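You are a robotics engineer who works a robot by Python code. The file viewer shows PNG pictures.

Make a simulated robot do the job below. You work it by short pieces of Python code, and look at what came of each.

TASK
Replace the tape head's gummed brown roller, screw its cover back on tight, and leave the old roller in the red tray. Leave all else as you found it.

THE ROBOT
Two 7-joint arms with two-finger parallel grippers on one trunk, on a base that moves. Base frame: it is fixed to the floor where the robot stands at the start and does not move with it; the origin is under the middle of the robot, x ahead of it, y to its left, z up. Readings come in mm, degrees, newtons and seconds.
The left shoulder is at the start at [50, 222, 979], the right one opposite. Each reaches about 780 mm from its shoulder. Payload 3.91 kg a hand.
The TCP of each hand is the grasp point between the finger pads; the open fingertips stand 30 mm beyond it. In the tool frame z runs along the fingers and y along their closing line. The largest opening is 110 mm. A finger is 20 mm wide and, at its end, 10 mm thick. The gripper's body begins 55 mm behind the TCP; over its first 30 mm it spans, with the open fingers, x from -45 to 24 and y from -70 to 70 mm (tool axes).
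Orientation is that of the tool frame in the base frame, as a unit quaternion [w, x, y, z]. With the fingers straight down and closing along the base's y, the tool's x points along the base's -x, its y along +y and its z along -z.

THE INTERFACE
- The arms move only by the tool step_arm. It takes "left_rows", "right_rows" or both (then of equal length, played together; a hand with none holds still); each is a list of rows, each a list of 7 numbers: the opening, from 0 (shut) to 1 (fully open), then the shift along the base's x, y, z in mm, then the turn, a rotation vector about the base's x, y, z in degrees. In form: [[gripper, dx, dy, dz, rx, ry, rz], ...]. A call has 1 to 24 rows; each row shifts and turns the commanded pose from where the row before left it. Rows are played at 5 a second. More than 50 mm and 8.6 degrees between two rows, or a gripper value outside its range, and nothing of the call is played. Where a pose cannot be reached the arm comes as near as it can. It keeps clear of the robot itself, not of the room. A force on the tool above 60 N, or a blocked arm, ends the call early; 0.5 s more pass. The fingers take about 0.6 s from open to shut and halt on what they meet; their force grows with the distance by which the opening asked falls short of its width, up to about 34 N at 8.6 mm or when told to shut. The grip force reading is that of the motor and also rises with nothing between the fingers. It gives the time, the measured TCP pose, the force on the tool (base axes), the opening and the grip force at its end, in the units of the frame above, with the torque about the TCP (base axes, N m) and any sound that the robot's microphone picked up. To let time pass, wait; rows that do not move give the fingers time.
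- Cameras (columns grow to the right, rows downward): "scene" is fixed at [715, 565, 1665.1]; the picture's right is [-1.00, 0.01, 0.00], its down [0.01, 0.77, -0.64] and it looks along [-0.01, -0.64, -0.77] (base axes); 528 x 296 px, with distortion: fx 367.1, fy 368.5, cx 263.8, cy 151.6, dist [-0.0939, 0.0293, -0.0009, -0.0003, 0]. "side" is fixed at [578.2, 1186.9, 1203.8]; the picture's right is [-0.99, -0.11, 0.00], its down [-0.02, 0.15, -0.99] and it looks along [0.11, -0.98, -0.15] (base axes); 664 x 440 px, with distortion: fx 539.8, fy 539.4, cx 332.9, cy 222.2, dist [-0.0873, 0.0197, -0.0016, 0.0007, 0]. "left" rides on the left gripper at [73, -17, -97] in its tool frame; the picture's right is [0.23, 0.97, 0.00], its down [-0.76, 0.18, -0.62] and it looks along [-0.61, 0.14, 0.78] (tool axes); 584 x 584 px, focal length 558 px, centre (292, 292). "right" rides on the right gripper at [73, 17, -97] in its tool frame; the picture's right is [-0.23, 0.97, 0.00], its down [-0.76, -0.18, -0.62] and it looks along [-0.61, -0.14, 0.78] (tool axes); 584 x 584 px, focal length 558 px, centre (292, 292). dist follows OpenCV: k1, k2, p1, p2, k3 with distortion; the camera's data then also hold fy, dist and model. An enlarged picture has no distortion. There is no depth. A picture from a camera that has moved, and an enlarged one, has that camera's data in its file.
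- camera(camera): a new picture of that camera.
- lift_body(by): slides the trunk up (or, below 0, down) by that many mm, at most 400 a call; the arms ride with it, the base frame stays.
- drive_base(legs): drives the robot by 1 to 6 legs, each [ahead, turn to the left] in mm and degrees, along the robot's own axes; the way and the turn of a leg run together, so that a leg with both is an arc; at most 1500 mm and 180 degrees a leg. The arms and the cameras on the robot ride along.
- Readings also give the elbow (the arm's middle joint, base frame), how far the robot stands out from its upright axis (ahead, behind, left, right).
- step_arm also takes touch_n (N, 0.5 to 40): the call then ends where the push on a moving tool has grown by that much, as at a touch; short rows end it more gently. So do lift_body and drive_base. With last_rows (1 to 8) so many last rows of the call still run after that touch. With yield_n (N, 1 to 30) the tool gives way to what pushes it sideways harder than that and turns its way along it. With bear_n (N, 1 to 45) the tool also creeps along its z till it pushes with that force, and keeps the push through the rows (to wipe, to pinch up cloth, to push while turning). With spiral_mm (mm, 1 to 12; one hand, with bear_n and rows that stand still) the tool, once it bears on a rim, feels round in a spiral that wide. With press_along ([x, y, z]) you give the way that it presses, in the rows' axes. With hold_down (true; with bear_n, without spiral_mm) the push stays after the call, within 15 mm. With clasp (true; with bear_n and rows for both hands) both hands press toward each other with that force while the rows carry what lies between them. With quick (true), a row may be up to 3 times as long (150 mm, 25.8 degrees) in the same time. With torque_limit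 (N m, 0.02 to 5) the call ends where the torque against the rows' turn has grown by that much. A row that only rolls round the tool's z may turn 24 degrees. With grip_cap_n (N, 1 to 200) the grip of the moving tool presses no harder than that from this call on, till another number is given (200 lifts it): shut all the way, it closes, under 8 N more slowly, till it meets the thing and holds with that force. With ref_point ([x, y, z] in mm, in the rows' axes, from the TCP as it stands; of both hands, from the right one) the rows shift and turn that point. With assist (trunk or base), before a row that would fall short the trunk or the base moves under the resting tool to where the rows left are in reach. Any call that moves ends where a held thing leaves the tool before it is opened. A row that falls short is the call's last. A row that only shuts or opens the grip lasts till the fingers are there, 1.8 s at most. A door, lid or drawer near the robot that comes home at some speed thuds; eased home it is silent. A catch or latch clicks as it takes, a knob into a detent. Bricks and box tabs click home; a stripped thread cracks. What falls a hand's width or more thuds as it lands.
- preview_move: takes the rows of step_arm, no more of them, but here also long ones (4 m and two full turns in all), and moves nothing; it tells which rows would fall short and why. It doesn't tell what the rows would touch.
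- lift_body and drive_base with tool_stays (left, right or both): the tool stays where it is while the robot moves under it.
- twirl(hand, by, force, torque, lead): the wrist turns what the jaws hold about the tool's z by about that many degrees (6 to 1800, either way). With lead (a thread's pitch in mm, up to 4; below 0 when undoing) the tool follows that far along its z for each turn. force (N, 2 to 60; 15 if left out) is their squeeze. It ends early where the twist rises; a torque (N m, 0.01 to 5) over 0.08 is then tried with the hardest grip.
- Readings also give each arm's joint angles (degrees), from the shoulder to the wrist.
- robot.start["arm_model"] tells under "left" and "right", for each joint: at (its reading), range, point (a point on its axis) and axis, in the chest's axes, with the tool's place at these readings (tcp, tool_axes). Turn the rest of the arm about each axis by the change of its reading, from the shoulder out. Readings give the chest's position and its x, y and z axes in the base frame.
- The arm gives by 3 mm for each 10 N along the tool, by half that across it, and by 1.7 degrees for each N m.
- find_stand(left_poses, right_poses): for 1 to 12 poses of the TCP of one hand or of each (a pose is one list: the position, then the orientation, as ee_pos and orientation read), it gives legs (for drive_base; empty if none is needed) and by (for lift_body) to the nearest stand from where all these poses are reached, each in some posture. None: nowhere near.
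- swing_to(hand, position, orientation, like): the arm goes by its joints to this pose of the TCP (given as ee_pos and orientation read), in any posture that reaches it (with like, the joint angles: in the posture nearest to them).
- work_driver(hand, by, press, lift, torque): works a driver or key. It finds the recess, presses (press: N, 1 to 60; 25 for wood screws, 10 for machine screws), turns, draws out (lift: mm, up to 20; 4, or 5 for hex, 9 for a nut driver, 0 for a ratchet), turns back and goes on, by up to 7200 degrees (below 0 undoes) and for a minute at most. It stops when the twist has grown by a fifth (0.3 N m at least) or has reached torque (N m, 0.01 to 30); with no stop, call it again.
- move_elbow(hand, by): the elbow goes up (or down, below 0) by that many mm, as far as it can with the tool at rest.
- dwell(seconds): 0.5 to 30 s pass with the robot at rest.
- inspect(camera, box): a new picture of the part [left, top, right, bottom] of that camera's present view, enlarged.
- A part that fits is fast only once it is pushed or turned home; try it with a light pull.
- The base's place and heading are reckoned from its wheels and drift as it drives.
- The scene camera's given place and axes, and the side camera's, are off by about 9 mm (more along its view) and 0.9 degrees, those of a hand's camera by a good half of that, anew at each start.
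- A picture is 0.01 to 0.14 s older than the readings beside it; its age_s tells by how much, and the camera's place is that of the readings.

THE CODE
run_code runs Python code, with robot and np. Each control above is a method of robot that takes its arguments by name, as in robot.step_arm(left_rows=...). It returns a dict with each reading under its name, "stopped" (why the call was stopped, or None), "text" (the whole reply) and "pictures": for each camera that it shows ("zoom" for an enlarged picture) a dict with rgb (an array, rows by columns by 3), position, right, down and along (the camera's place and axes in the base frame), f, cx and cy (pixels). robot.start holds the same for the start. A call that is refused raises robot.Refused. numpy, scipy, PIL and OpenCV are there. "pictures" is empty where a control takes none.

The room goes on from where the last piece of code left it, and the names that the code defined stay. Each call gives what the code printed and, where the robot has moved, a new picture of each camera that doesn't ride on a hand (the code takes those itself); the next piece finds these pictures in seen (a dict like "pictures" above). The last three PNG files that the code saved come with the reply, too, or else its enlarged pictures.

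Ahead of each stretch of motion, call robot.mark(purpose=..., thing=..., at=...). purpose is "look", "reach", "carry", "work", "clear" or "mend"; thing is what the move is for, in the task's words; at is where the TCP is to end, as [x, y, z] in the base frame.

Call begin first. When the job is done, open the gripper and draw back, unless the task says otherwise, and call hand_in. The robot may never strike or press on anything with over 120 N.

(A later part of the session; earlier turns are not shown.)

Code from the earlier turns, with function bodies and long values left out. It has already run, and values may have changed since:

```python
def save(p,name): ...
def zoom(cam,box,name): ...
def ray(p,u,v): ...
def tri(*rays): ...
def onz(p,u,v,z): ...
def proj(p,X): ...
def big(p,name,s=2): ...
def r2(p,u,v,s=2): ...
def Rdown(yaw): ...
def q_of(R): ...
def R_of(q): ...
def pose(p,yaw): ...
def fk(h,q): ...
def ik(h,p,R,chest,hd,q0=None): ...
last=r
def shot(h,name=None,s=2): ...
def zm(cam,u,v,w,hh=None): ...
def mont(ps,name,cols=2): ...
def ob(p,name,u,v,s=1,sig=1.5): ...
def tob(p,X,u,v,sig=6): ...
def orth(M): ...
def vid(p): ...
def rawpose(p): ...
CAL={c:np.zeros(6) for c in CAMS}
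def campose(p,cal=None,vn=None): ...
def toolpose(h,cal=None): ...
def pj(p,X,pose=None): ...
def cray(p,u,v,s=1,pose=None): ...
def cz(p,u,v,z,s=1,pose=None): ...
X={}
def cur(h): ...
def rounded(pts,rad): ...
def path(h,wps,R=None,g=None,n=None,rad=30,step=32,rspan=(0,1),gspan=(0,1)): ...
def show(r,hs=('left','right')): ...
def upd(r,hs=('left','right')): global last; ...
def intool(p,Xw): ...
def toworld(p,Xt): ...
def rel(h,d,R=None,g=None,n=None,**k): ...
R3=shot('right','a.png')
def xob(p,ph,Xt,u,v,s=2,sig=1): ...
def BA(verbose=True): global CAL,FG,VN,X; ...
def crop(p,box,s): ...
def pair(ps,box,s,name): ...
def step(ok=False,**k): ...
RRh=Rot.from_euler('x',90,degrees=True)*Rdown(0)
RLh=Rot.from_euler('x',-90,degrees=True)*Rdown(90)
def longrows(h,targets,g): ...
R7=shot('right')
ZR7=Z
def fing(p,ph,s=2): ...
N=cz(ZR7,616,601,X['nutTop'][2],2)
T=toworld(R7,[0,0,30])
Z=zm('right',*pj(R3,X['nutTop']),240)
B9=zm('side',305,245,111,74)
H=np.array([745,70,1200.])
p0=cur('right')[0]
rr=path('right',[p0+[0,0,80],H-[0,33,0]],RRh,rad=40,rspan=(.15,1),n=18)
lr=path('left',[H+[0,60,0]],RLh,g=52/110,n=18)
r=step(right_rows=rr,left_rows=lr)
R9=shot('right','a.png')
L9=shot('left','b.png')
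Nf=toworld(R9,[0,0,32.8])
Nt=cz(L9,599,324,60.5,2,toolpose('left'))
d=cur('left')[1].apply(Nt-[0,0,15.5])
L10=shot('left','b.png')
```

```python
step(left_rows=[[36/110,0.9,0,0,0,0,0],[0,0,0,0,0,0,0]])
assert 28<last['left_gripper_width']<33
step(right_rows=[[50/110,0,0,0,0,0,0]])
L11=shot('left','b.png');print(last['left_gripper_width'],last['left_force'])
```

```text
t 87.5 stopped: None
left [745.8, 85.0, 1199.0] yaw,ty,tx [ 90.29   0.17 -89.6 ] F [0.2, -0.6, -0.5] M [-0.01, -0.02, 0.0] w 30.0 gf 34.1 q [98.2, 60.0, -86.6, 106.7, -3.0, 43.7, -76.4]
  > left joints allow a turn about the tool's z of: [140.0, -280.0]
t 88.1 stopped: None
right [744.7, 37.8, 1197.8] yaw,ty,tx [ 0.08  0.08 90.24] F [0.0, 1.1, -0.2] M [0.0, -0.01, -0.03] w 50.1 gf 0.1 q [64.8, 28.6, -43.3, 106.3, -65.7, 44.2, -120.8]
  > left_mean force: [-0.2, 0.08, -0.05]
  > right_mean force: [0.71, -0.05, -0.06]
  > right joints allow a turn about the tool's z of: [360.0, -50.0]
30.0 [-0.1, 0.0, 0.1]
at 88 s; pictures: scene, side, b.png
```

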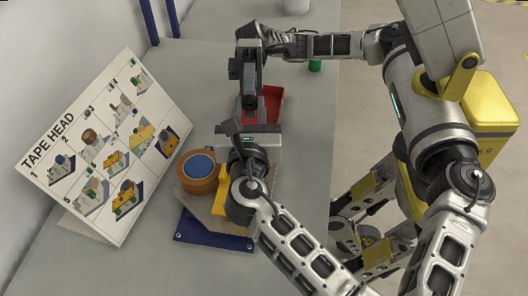

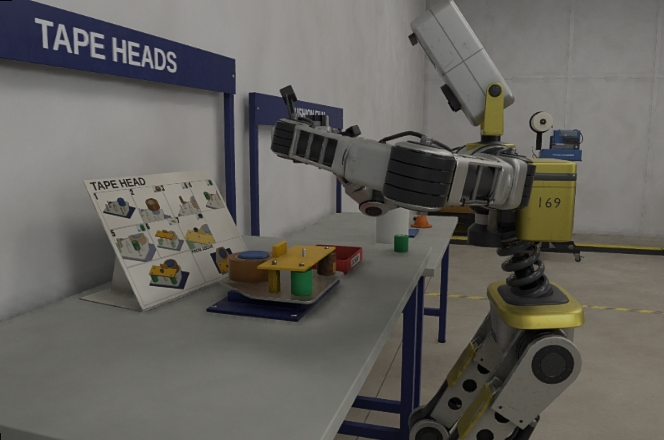

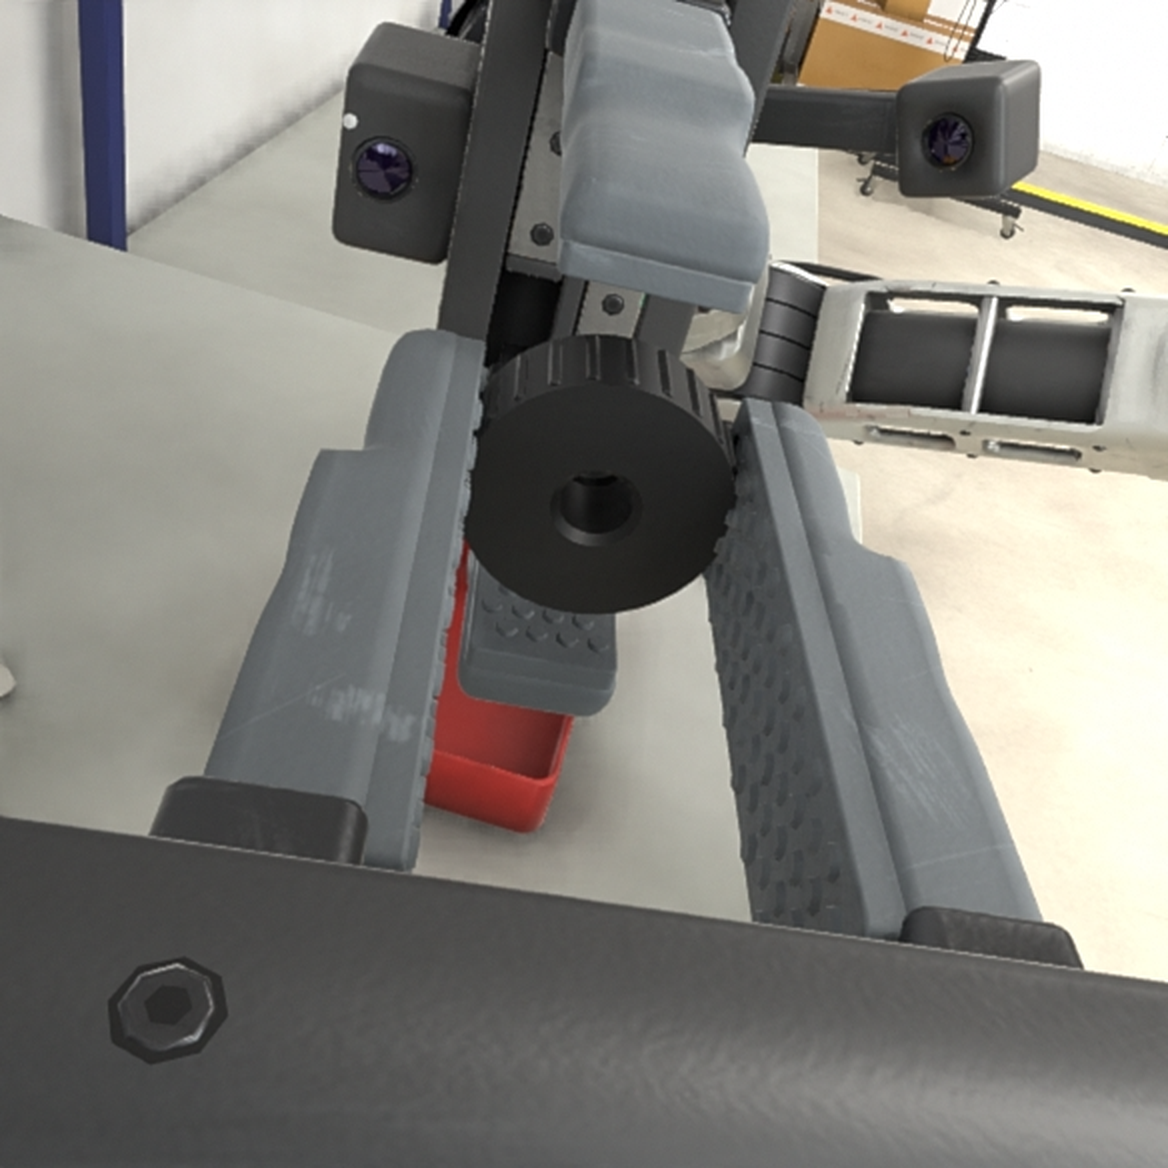

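```python
robot.mark(purpose='carry',thing="cover's thumb nut",at=[625,60,884])
pr=cur('right')[0];pl=cur('left')[0]
rr=path('right',[pr+[0,-80,0],[705,-210,1075]],Rdown(-10),g=66/110,rad=40,rspan=(.14,1),gspan=(.2,1),n=20)
lr=path('left',[pl+[0,45,0],[625,60,1040],[625,60,890]],Rdown(80),rad=30,rspan=(.06,.8),n=20)
print(np.abs(np.array(lr)).max(0),np.linalg.norm(np.array(lr)[:,4:],axis=1).max())
if np.linalg.norm(np.array(lr)[:,4:],axis=1).max()>8.5:
    rr=path('right',[pr+[0,-80,0],[705,-210,1075]],Rdown(-10),g=66/110,rad=40,rspan=(.14,1),gspan=(.2,1),n=22)
    lr=path('left',[pl+[0,45,0],[625,60,1040],[625,60,890]],Rdown(80),rad=30,rspan=(.06,.8),n=22)
t=robot.preview_move(right_rows=rr,left_rows=lr)['text'];print(t);assert t.startswith('every')
r=step(right_rows=rr,left_rows=lr);print(r['left_elbow'],r['right_elbow'])
L12=shot('left','a.png');R12=shot('right','c.png')
u=pj({**seen['side'],'hand':'side'},[625,60,870]);B7=zm('side',*u,111,74);big(B7,'b.png');print(2*pj(B7,[625,60,850.2]),toworld(L12,[0,0,33.5]))
```

```text
[ 0.   14.65 13.54 24.21  7.97  0.73  0.72] 8.037749095051883
every row is in reach
t 92.6 stopped: None
left [623.0, 59.9, 891.5] yaw,ty,tx [79.86  0.2  -0.47] F [0.4, 0.9, 0.3] M [0.0, 0.0, -0.01] w 30.0 gf 34.0 q [120.0, 15.1, -129.0, 126.1, -80.1, 49.4, -3.2]
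right [705.4, -209.7, 1075.9] yaw,ty,tx [-9.87  0.12 -0.1 ] F [-0.1, 0.4, 0.4] M [0.0, -0.03, 0.01] w 66.2 gf 0.0 q [102.3, 52.3, -77.5, 112.3, -73.9, 107.5, -106.4]
  > left joints allow a turn about the tool's z of: [170.0, -190.0]
  > right joints allow a turn about the tool's z of: [280.0, -60.0]
[632.3, 283.8, 1261.6] [569.3, -447.5, 1174.5]
[661.34 545.76] [623.14  59.69 857.71]
at 93 s; pictures: scene, side, a.png, c.png, b.png
```

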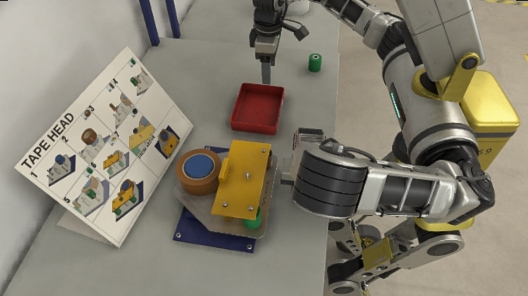

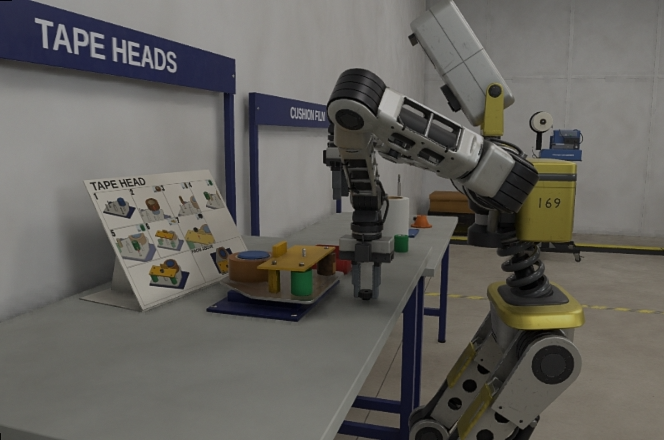

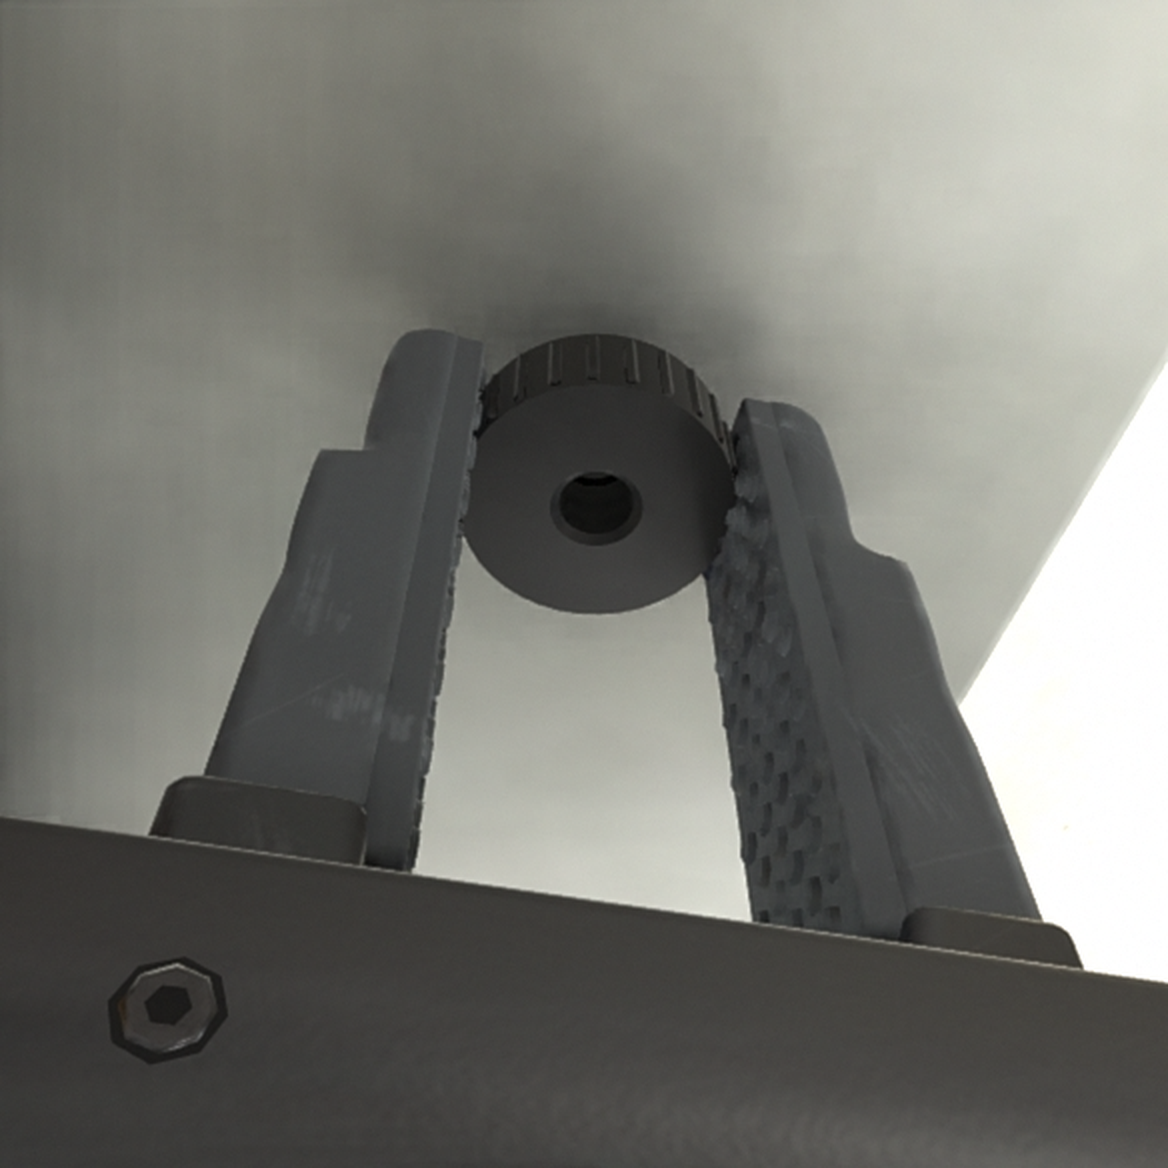

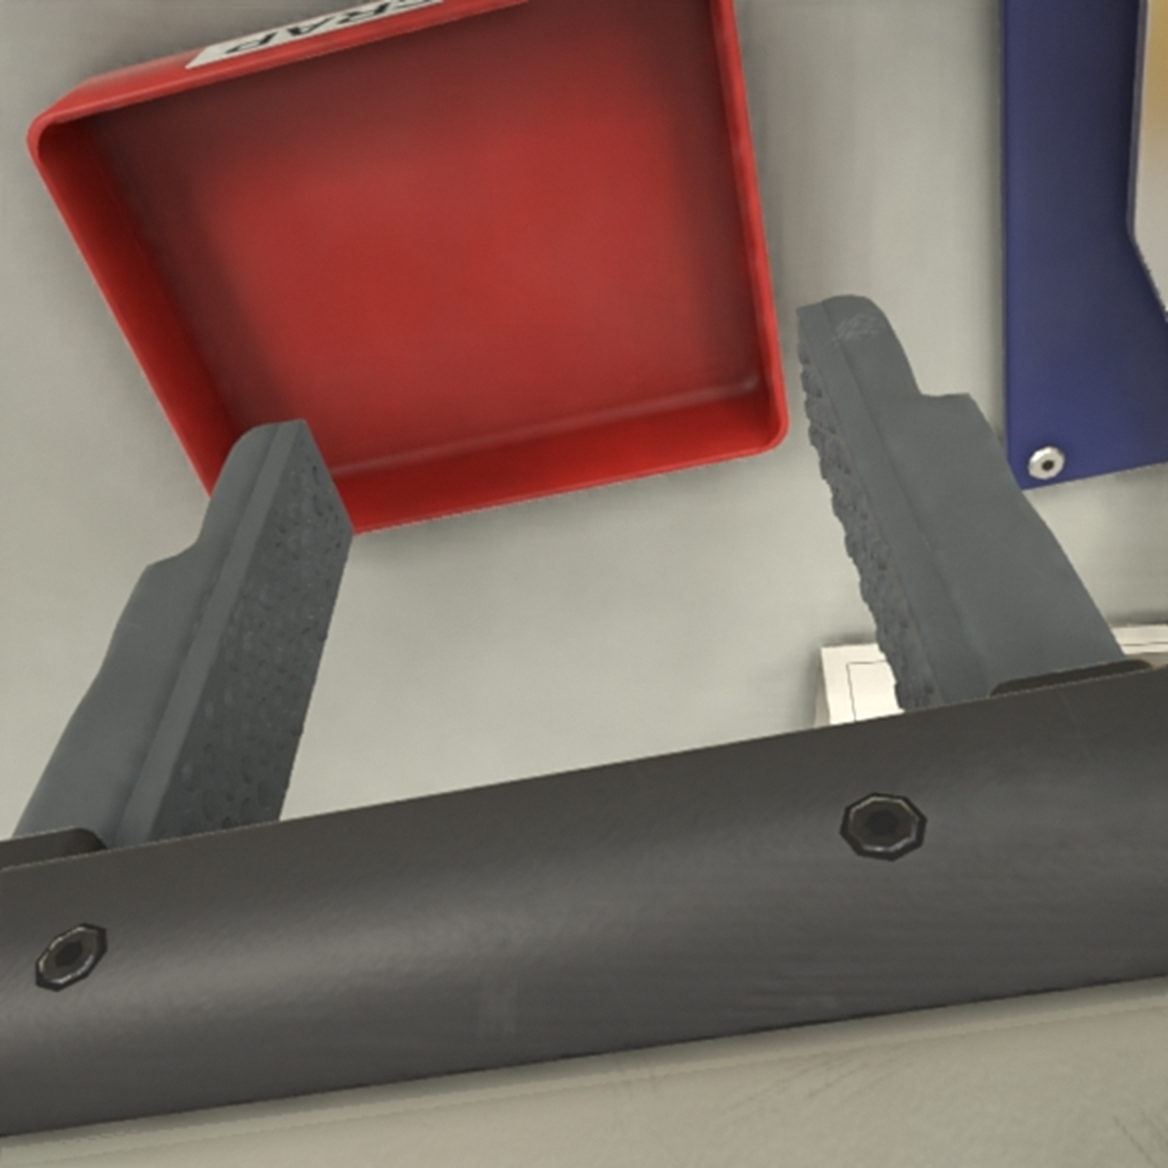

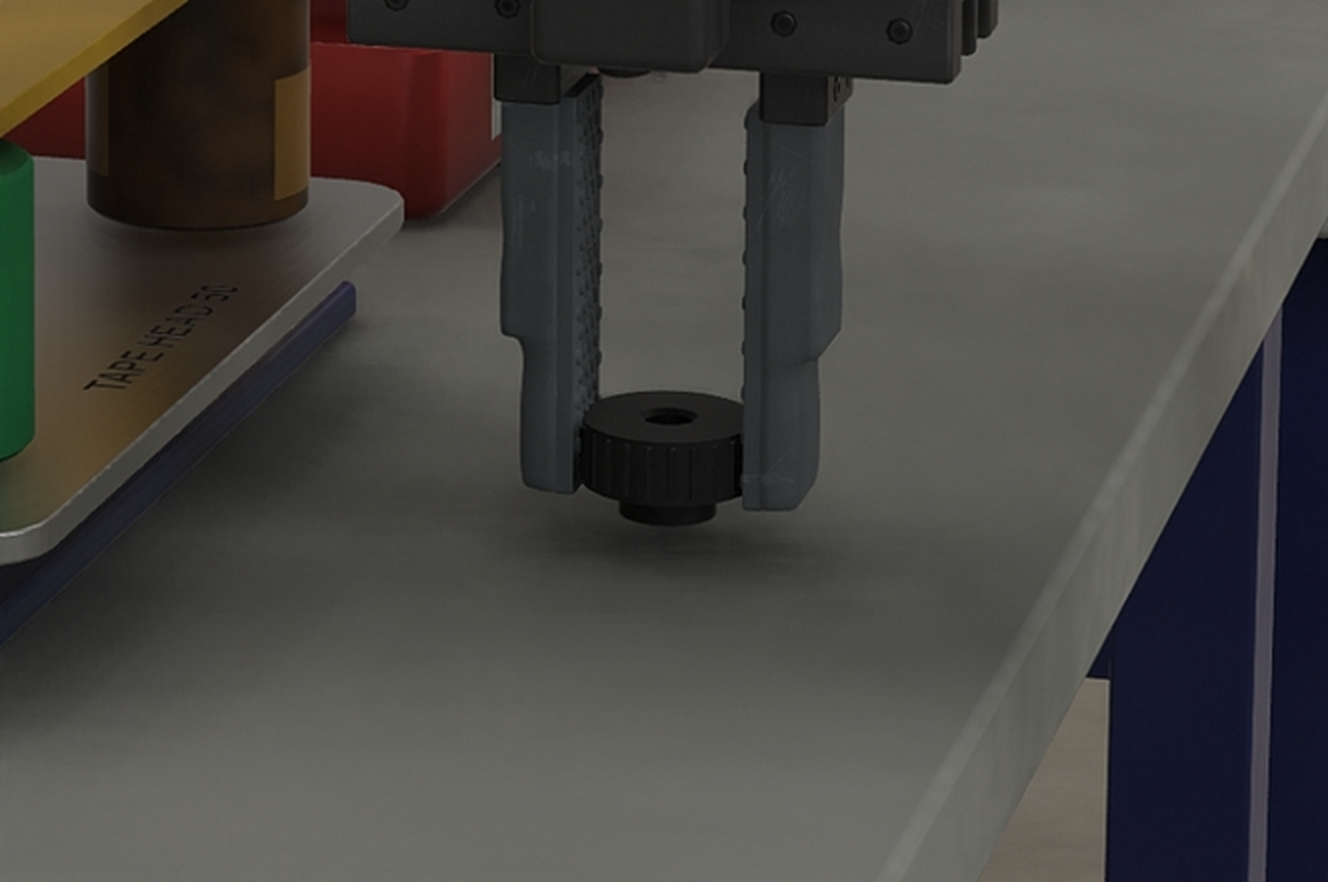

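```python
ob(R12,'sFL',1046,464,2,.7);ob(R12,'trayFarR',36,130,2,2)
xob(B7,L12,(-10,-15,30),573,494);xob(B7,L12,(-10,15,30),744,510)
r=step(ok=True,left_rows=[[0,0,0,-2,0,0,0]]*2+[[0,0,0,-1,0,0,0]]*6,touch_n=2.5)
L13=shot('left');print(toworld(L13,[0,0,33.5]))
```

```text
t 94.5 stopped: stopped in row 7 (left hand): the force on the tool changed by as much as was asked; the commanded pose now lies on the row's line, as far along as the tool got
left [623.0, 60.2, 884.3] yaw,ty,tx [79.86  0.29 -0.54] F [-0.7, -0.1, 0.1] M [0.0, 0.0, 0.01] w 30.0 gf 33.7 q [119.1, 14.6, -129.7, 125.8, -81.5, 48.7, -2.4]
  > left joints allow a turn about the tool's z of: [170.0, -190.0]
  > stopped in row 7 (left hand): the force on the tool changed by as much as was asked; the commanded pose now lies on the row's line, as far along as the tool got
[622.97  59.55 851.  ]
at 94 s; pictures: scene, side
```

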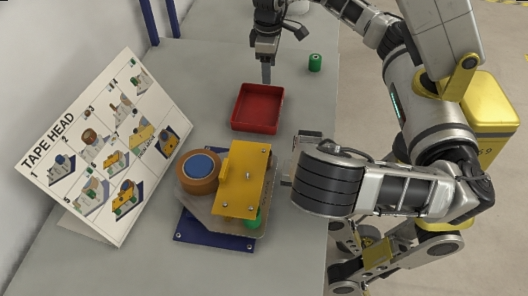

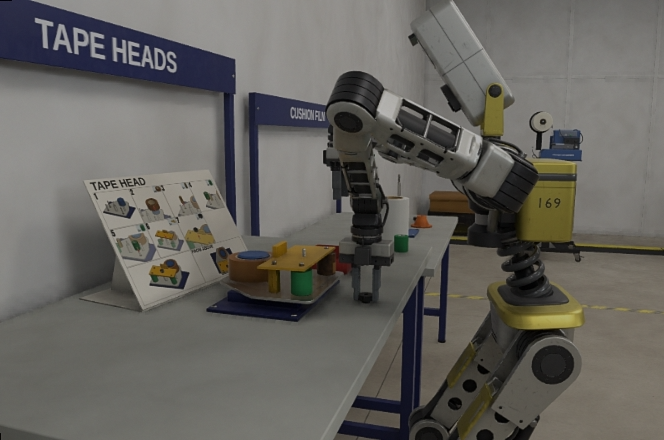

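```python
robot.mark(purpose='clear',thing="cover's thumb nut",at=[623,60,930])
step(left_rows=[[46/110,0,0,0,0,0,0]])
robot.mark(purpose='reach',thing="cover",at=[816.2,40.7,979])
pl=cur('left')[0]
r=step(left_rows=path('left',[[pl[0],pl[1],1035],[816.2,40.7,1045],[816.2,40.7,1010]],Rdown(79.9),g=34/110,rad=70,gspan=(.3,1),n=14))
L14=shot('left','a.png')
for k in X:
    u=pj(L14,X[k])*2
    if (u>0).all() and (u<1168).all(): print(k,u)
B10=zm('side',295,245,111,74);big(B10,'b.png');fing(B10,L14)
```

```text
t 95.0 stopped: None
left [623.0, 60.2, 884.3] yaw,ty,tx [79.86  0.29 -0.54] F [0.9, 0.4, -0.7] M [0.0, 0.01, -0.04] w 45.9 gf 0.0 q [119.1, 14.6, -129.7, 125.8, -81.5, 48.7, -2.4]
  > left_mean force: [-0.02, 0.21, 0.06]
  > right_mean force: [-0.17, 0.05, -0.14]
  > left joints allow a turn about the tool's z of: [170.0, -190.0]
t 98.3 stopped: None
left [815.2, 41.1, 1009.9] yaw,ty,tx [79.77 -0.41  0.04] F [0.4, -0.6, 0.1] M [0.02, -0.01, 0.01] w 34.8 gf 0.2 q [116.7, 11.8, -116.9, 77.7, -59.6, 77.0, -44.1]
  > left joints allow a turn about the tool's z of: [130.0, -230.0]
cNearL [440.22 794.52]
cNearR [900.91 865.99]
nutTop [971.43 453.38]
pinBrass [593.14 754.62]
pinGreen [886.71 803.96]
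sNL [142.29 569.33]
sNR [762.17 679.17]
stud [969.67 449.73]
tabFar [645.89 180.83]
tabNear [540.81 577.7 ]
-1 -1 [387.58 376.97]
1 -1 [428.86 358.32]
-1 1 [572.26 390.17]
1 1 [611.02 371.16]
at 98 s; pictures: scene, side, a.png, b.png
```

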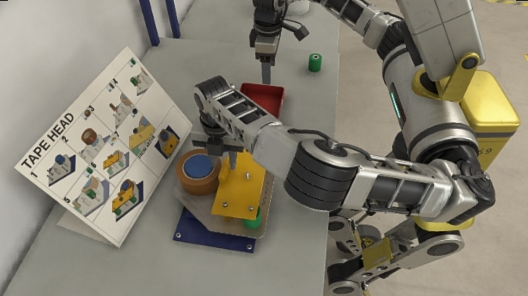

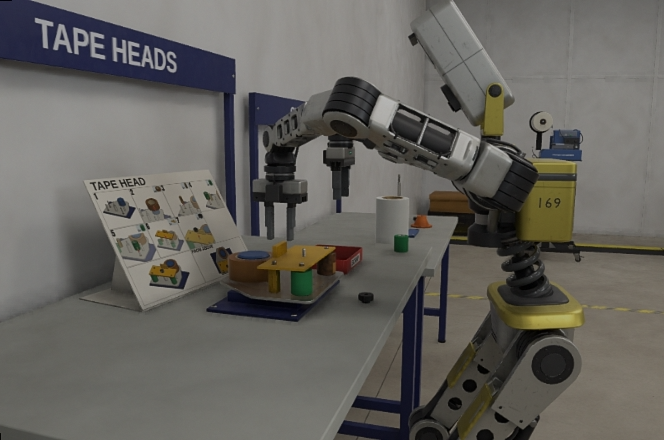

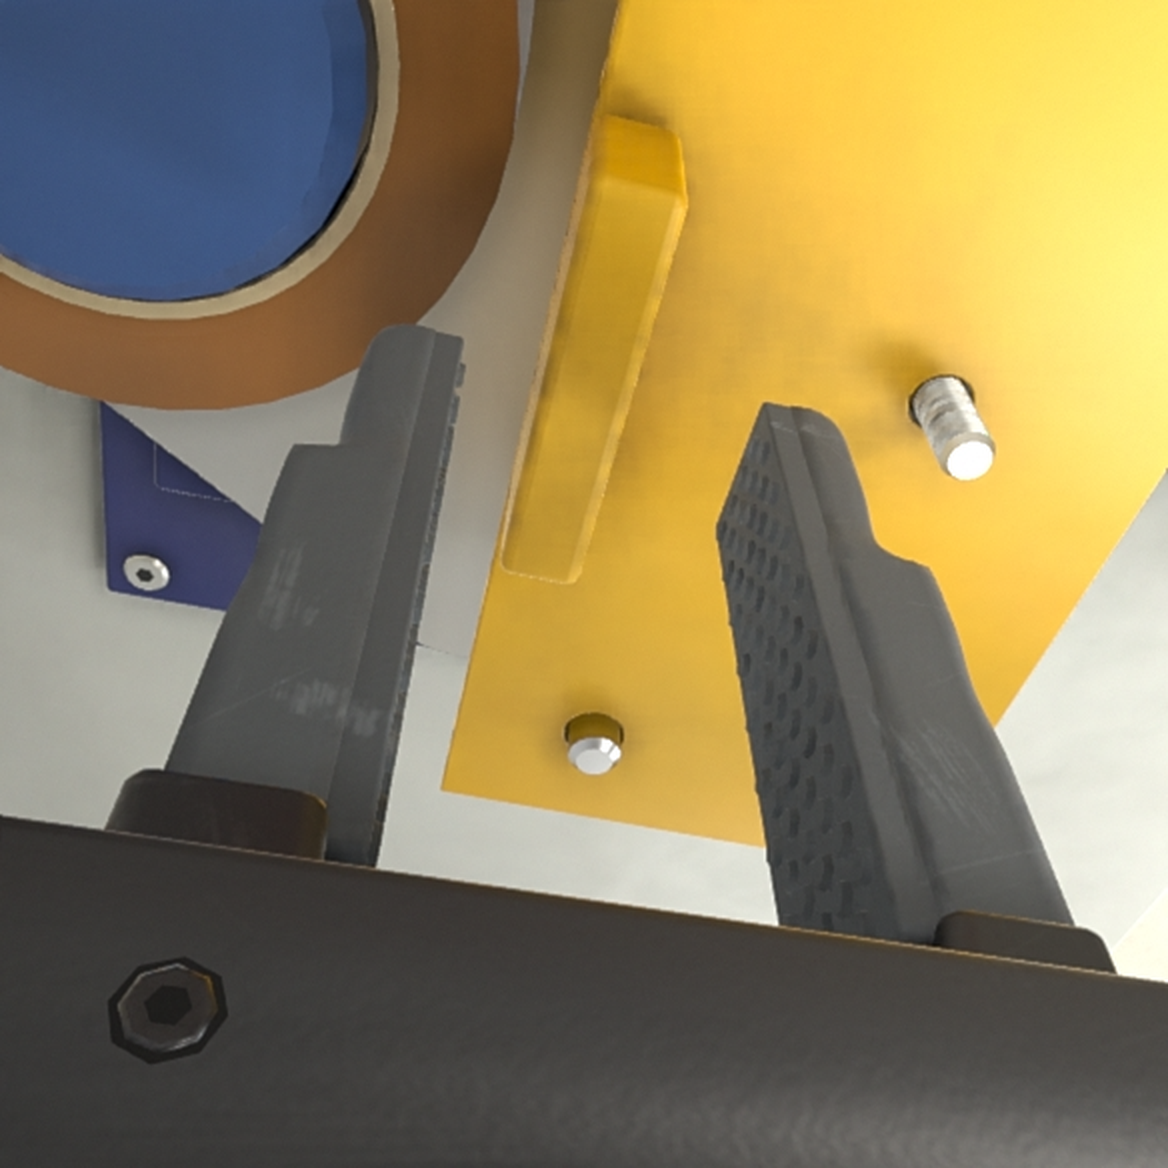

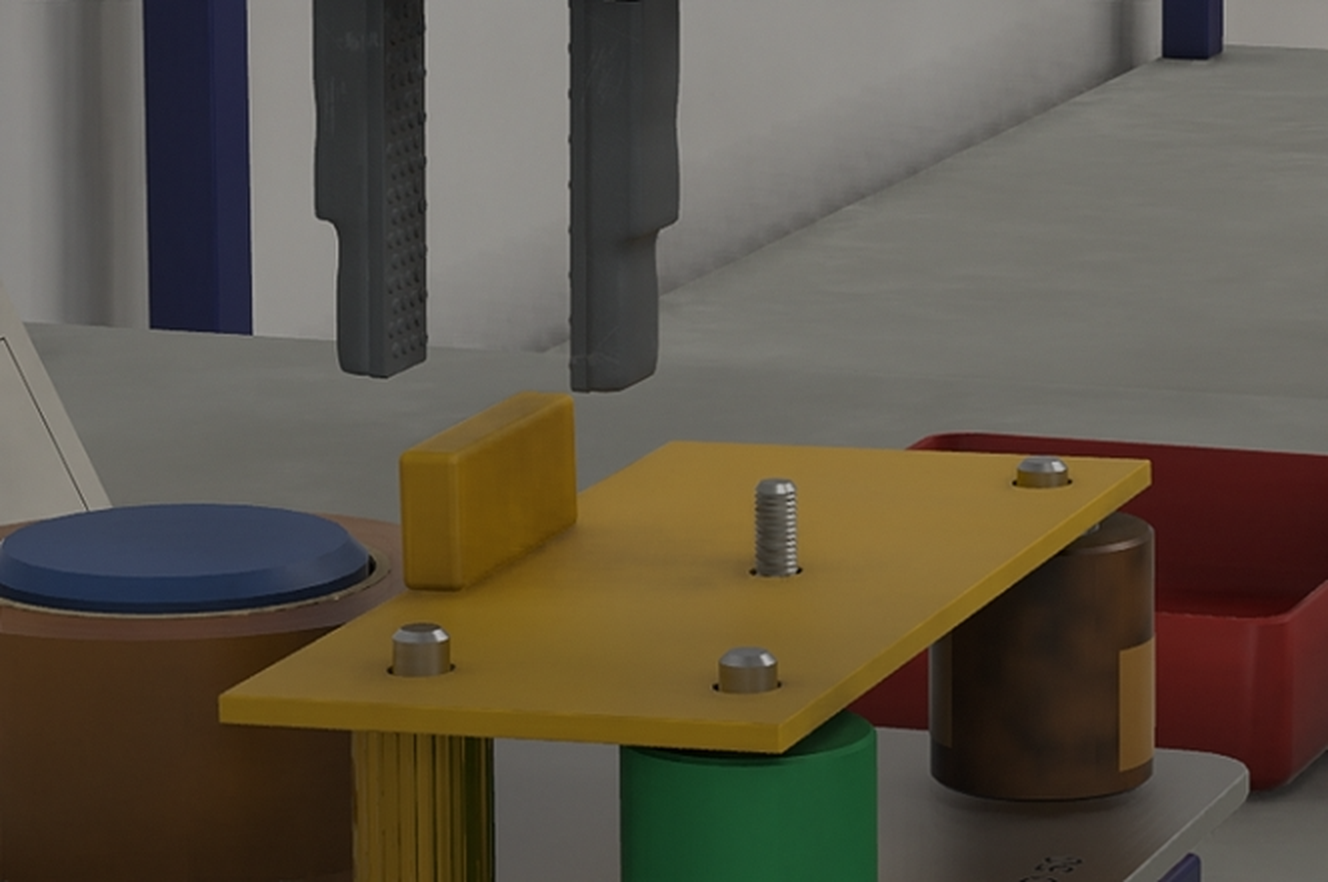

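```python
ob(L14,'stud',970,458,2,.7);ob(L14,'pinBrass',593,761,2,.7);ob(L14,'sNL',145,574,2,.7)
xob(B10,L14,(-10,-17.4,30),386,378);xob(B10,L14,(10,-17.4,30),426,360);xob(B10,L14,(-10,17.4,30),572,391)
tob(L14,(10,-17.4,30),463/2-.25,337/2-.25,1);tob(L14,(10,17.4,30),764/2-.25,402/2-.25,1);tob(L14,(-10,17.4,30),716/2-.25,530/2-.25,1)
BA(False)
a=cz(L14,540,575,971.8,2);b=cz(L14,640,192,971.8,2);T=toworld(L14,[0,0,20]);print(a,b,T,np.degrees(np.arctan2(*(a-b)[:2])))
c=(a+b)/2;d=np.array([c[0]-T[0],c[1]-T[1],958.3-T[2]]);print(d)
robot.mark(purpose='reach',thing="cover",at=list(cur('left')[0]+d))
step(left_rows=rel('left',d,Rdown(79.9),g=24/110,n=4)+[[0,0,0,0,0,0,0]])
L15=shot('left','a.png');B11=zm('side',295,245,111,74);big(B11,'b.png')
covpose=cur('left');covq=last['left_joint angles'];print(toworld(L15,[0,0,0]))
```

```text
cost 31.670661664582617 162 FG [-0.17  0.95  0.36] [0.08 0.1  0.52]
res 51 right pinBrown [1.09 2.58]
[821.61  67.93 971.8 ] [811.74  12.17 971.8 ] [814.86  40.56 989.47] 10.039667045519714
[  1.82  -0.52 -31.17]
t 100.0 stopped: None
left [815.8, 39.8, 977.5] yaw,ty,tx [79.77  0.32  0.03] F [-1.9, -0.6, 0.3] M [0.06, 0.06, 0.03] w 11.6 gf 33.9 q [113.2, 11.3, -118.1, 77.5, -61.5, 74.4, -43.9]
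  > left joints allow a turn about the tool's z of: [130.0, -230.0]
[816.02  39.65 977.42]
at 100 s; pictures: scene, side, a.png, b.png
```

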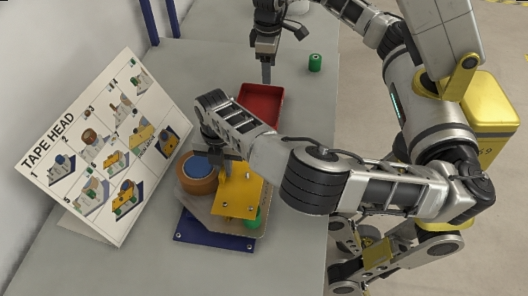

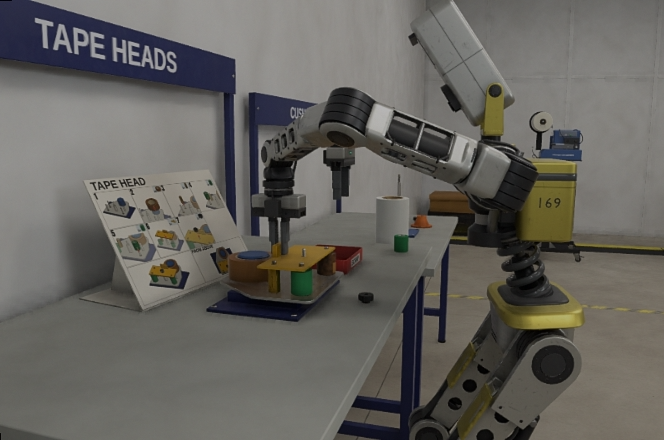

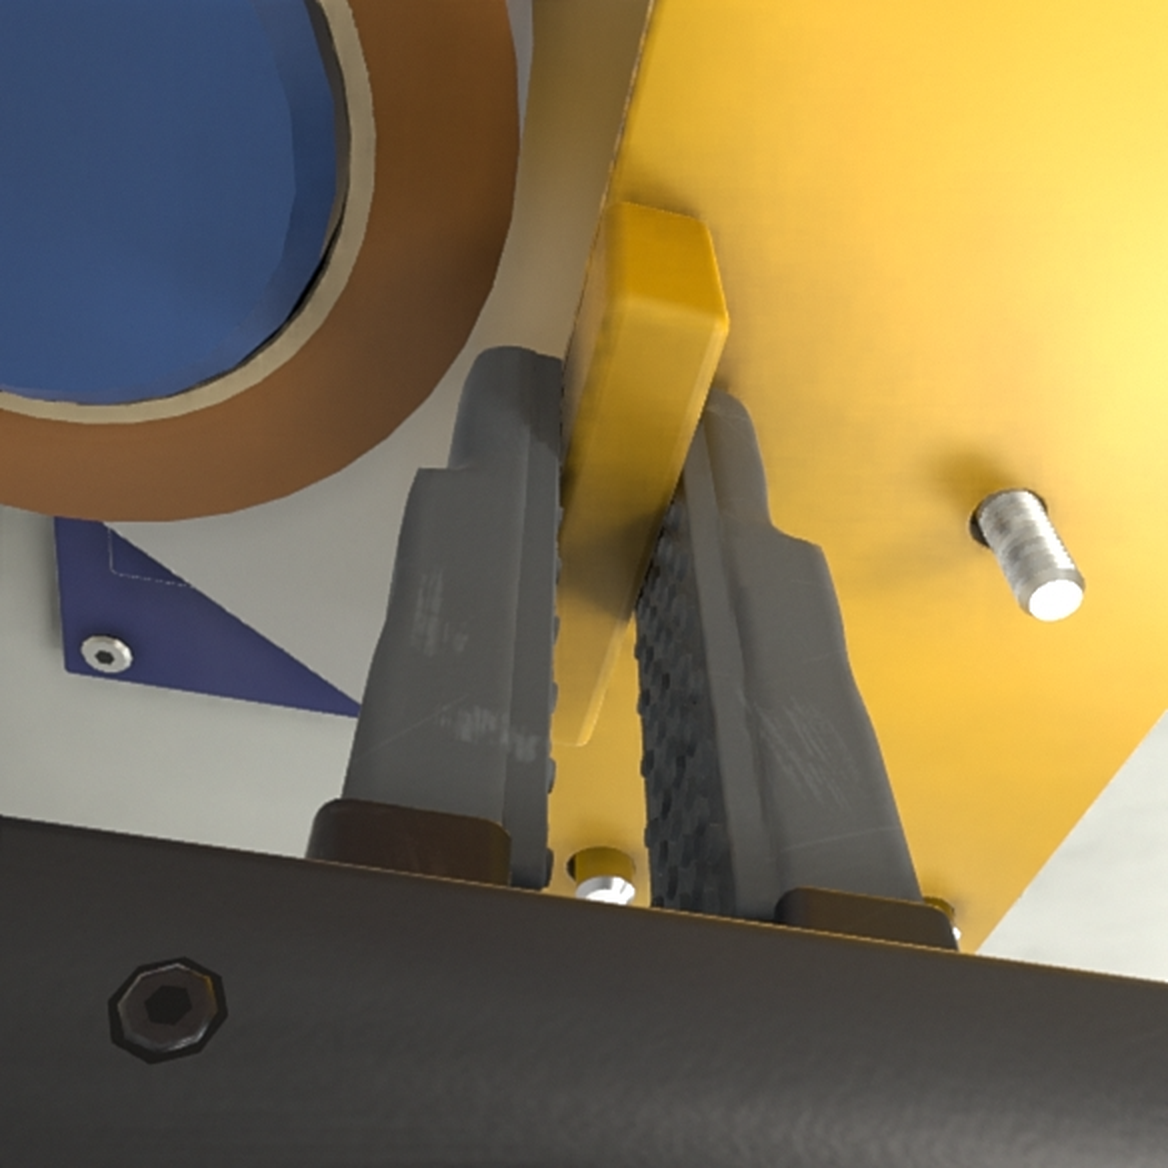

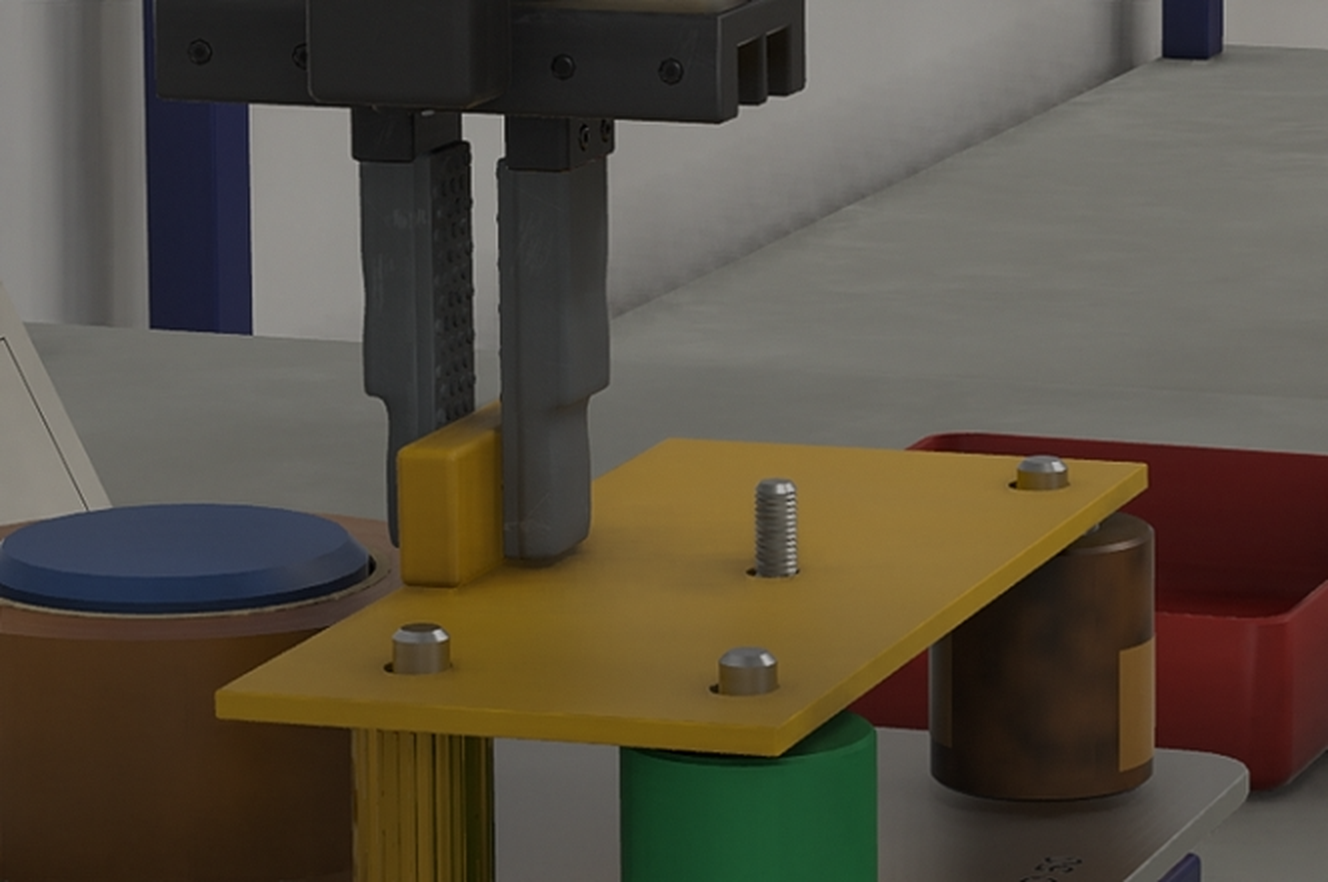

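```python
robot.mark(purpose='carry',thing="cover",at=[815.5,40,1010])
step(left_rows=[[0,-0.8,0.1,2,0,0,0]]+[[0,0,0,5,0,0,0]]*6,touch_n=12)
L16=shot('left','a.png');B12=zm('side',295,245,111,74);big(B12,'b.png')
covup=cur('left');print(toworld(L16,[0,0,0]))
```

```text
t 101.9 stopped: None
left [818.0, 40.0, 1010.6] yaw,ty,tx [79.77 -0.16 -0.01] F [-0.2, 0.3, -3.6] M [0.0, -0.14, -0.04] w 11.6 gf 34.3 q [116.8, 10.9, -117.5, 76.1, -58.5, 77.1, -45.2]
  > left joints allow a turn about the tool's z of: [130.0, -230.0]
[ 818.43   39.36 1010.07]
at 102 s; pictures: scene, side, a.png, b.png
```

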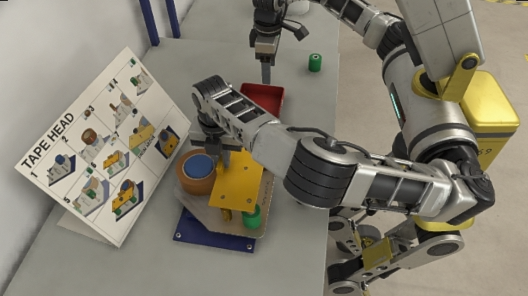

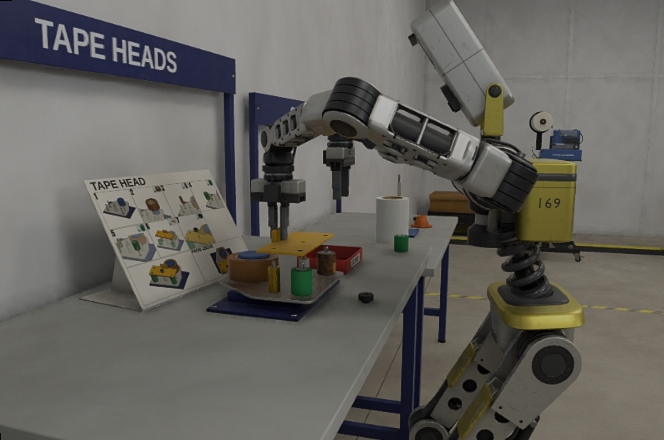

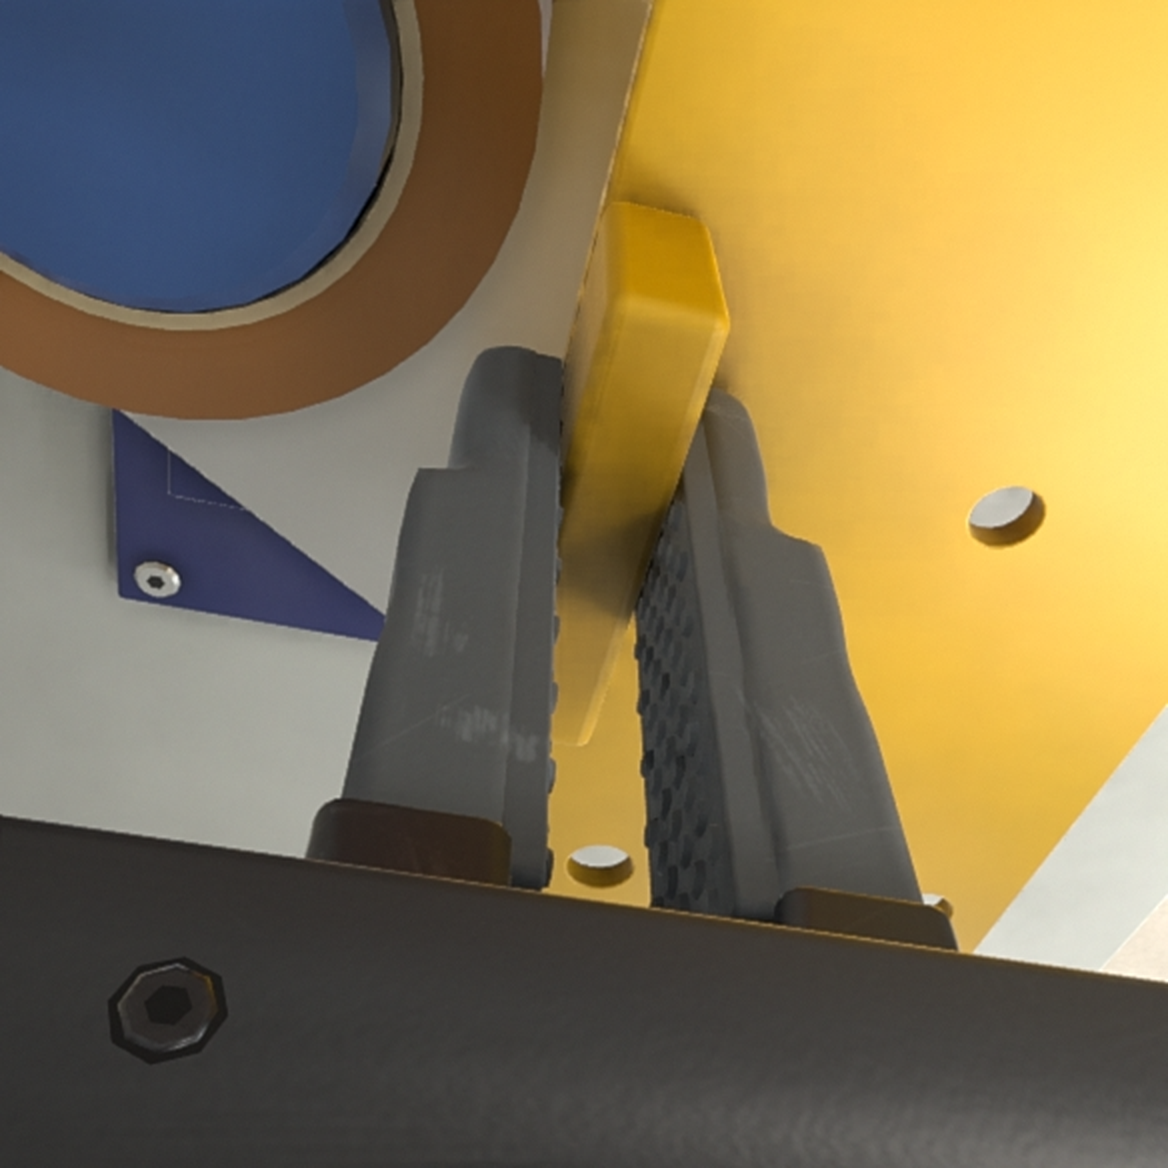

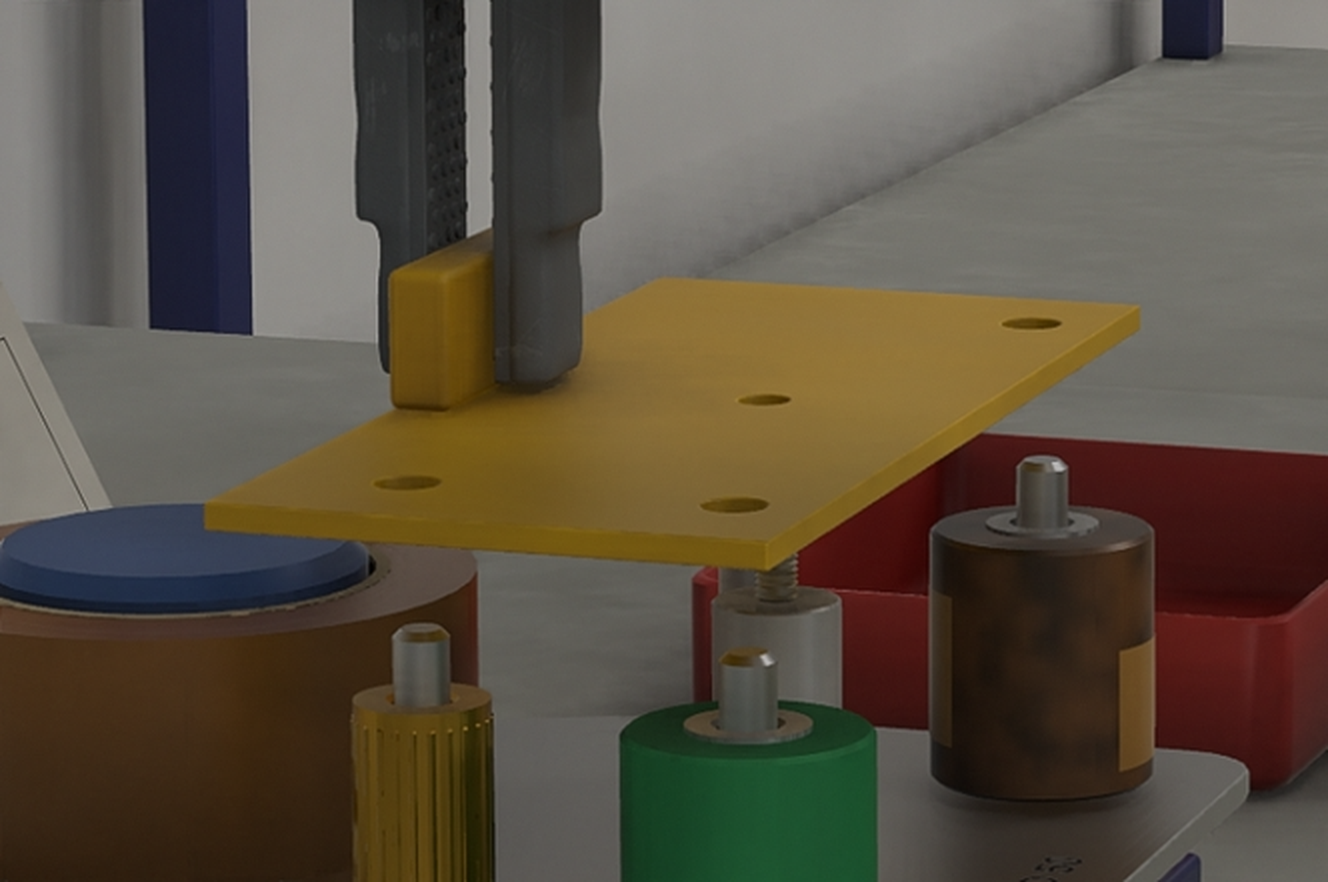

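```python
V=np.array([0.175,0.9846,0]);U=np.array([0.9846,-0.175,0])
robot.mark(purpose='carry',thing="cover",at=list(covup[0]+V*190+[0,0,20]))
step(left_rows=rel('left',V*190+[0,0,20],n=8))
PB=X['pinBrown'].copy()
robot.mark(purpose='reach',thing="gummed brown roller",at=[PB[0],PB[1],936])
step(right_rows=path('right',[[PB[0],PB[1],1030],[PB[0],PB[1],936]],Rdown(-10),rad=45,n=12))
R17=shot('right','a.png');B13=zm('side',320,255,111,74);big(B13,'b.png');fing(B13,R17);print(2*pj(R17,PB),2*pj(R17,X['sFR']),intool(R17,PB))
```

```text
t 104.0 stopped: None
left [851.0, 227.1, 1028.7] yaw,ty,tx [79.77 -0.03  0.32] F [0.6, 0.6, -3.7] M [-0.08, -0.13, 0.0] w 11.6 gf 34.0 q [119.5, 33.2, -122.1, 76.0, -62.9, 82.9, -66.3]
  > left joints allow a turn about the tool's z of: [110.0, -240.0]
t 106.7 stopped: None
right [721.6, -27.1, 935.5] yaw,ty,tx [-9.87  0.25 -0.21] F [0.2, -0.3, 0.6] M [-0.01, 0.03, 0.0] w 66.2 gf 0.1 q [92.2, 20.9, -93.0, 102.2, -88.3, 87.5, -88.6]
  > right joints allow a turn about the tool's z of: [260.0, -80.0]
-1 -1 [746.71 525.78]
1 -1 [839.95 532.32]
-1 1 [643.   604.89]
1 1 [740.69 612.12]
[553.67 642.73] [264.93 343.49] [  0.17  -0.42 -15.08]
at 107 s; pictures: scene, side, a.png, b.png
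```

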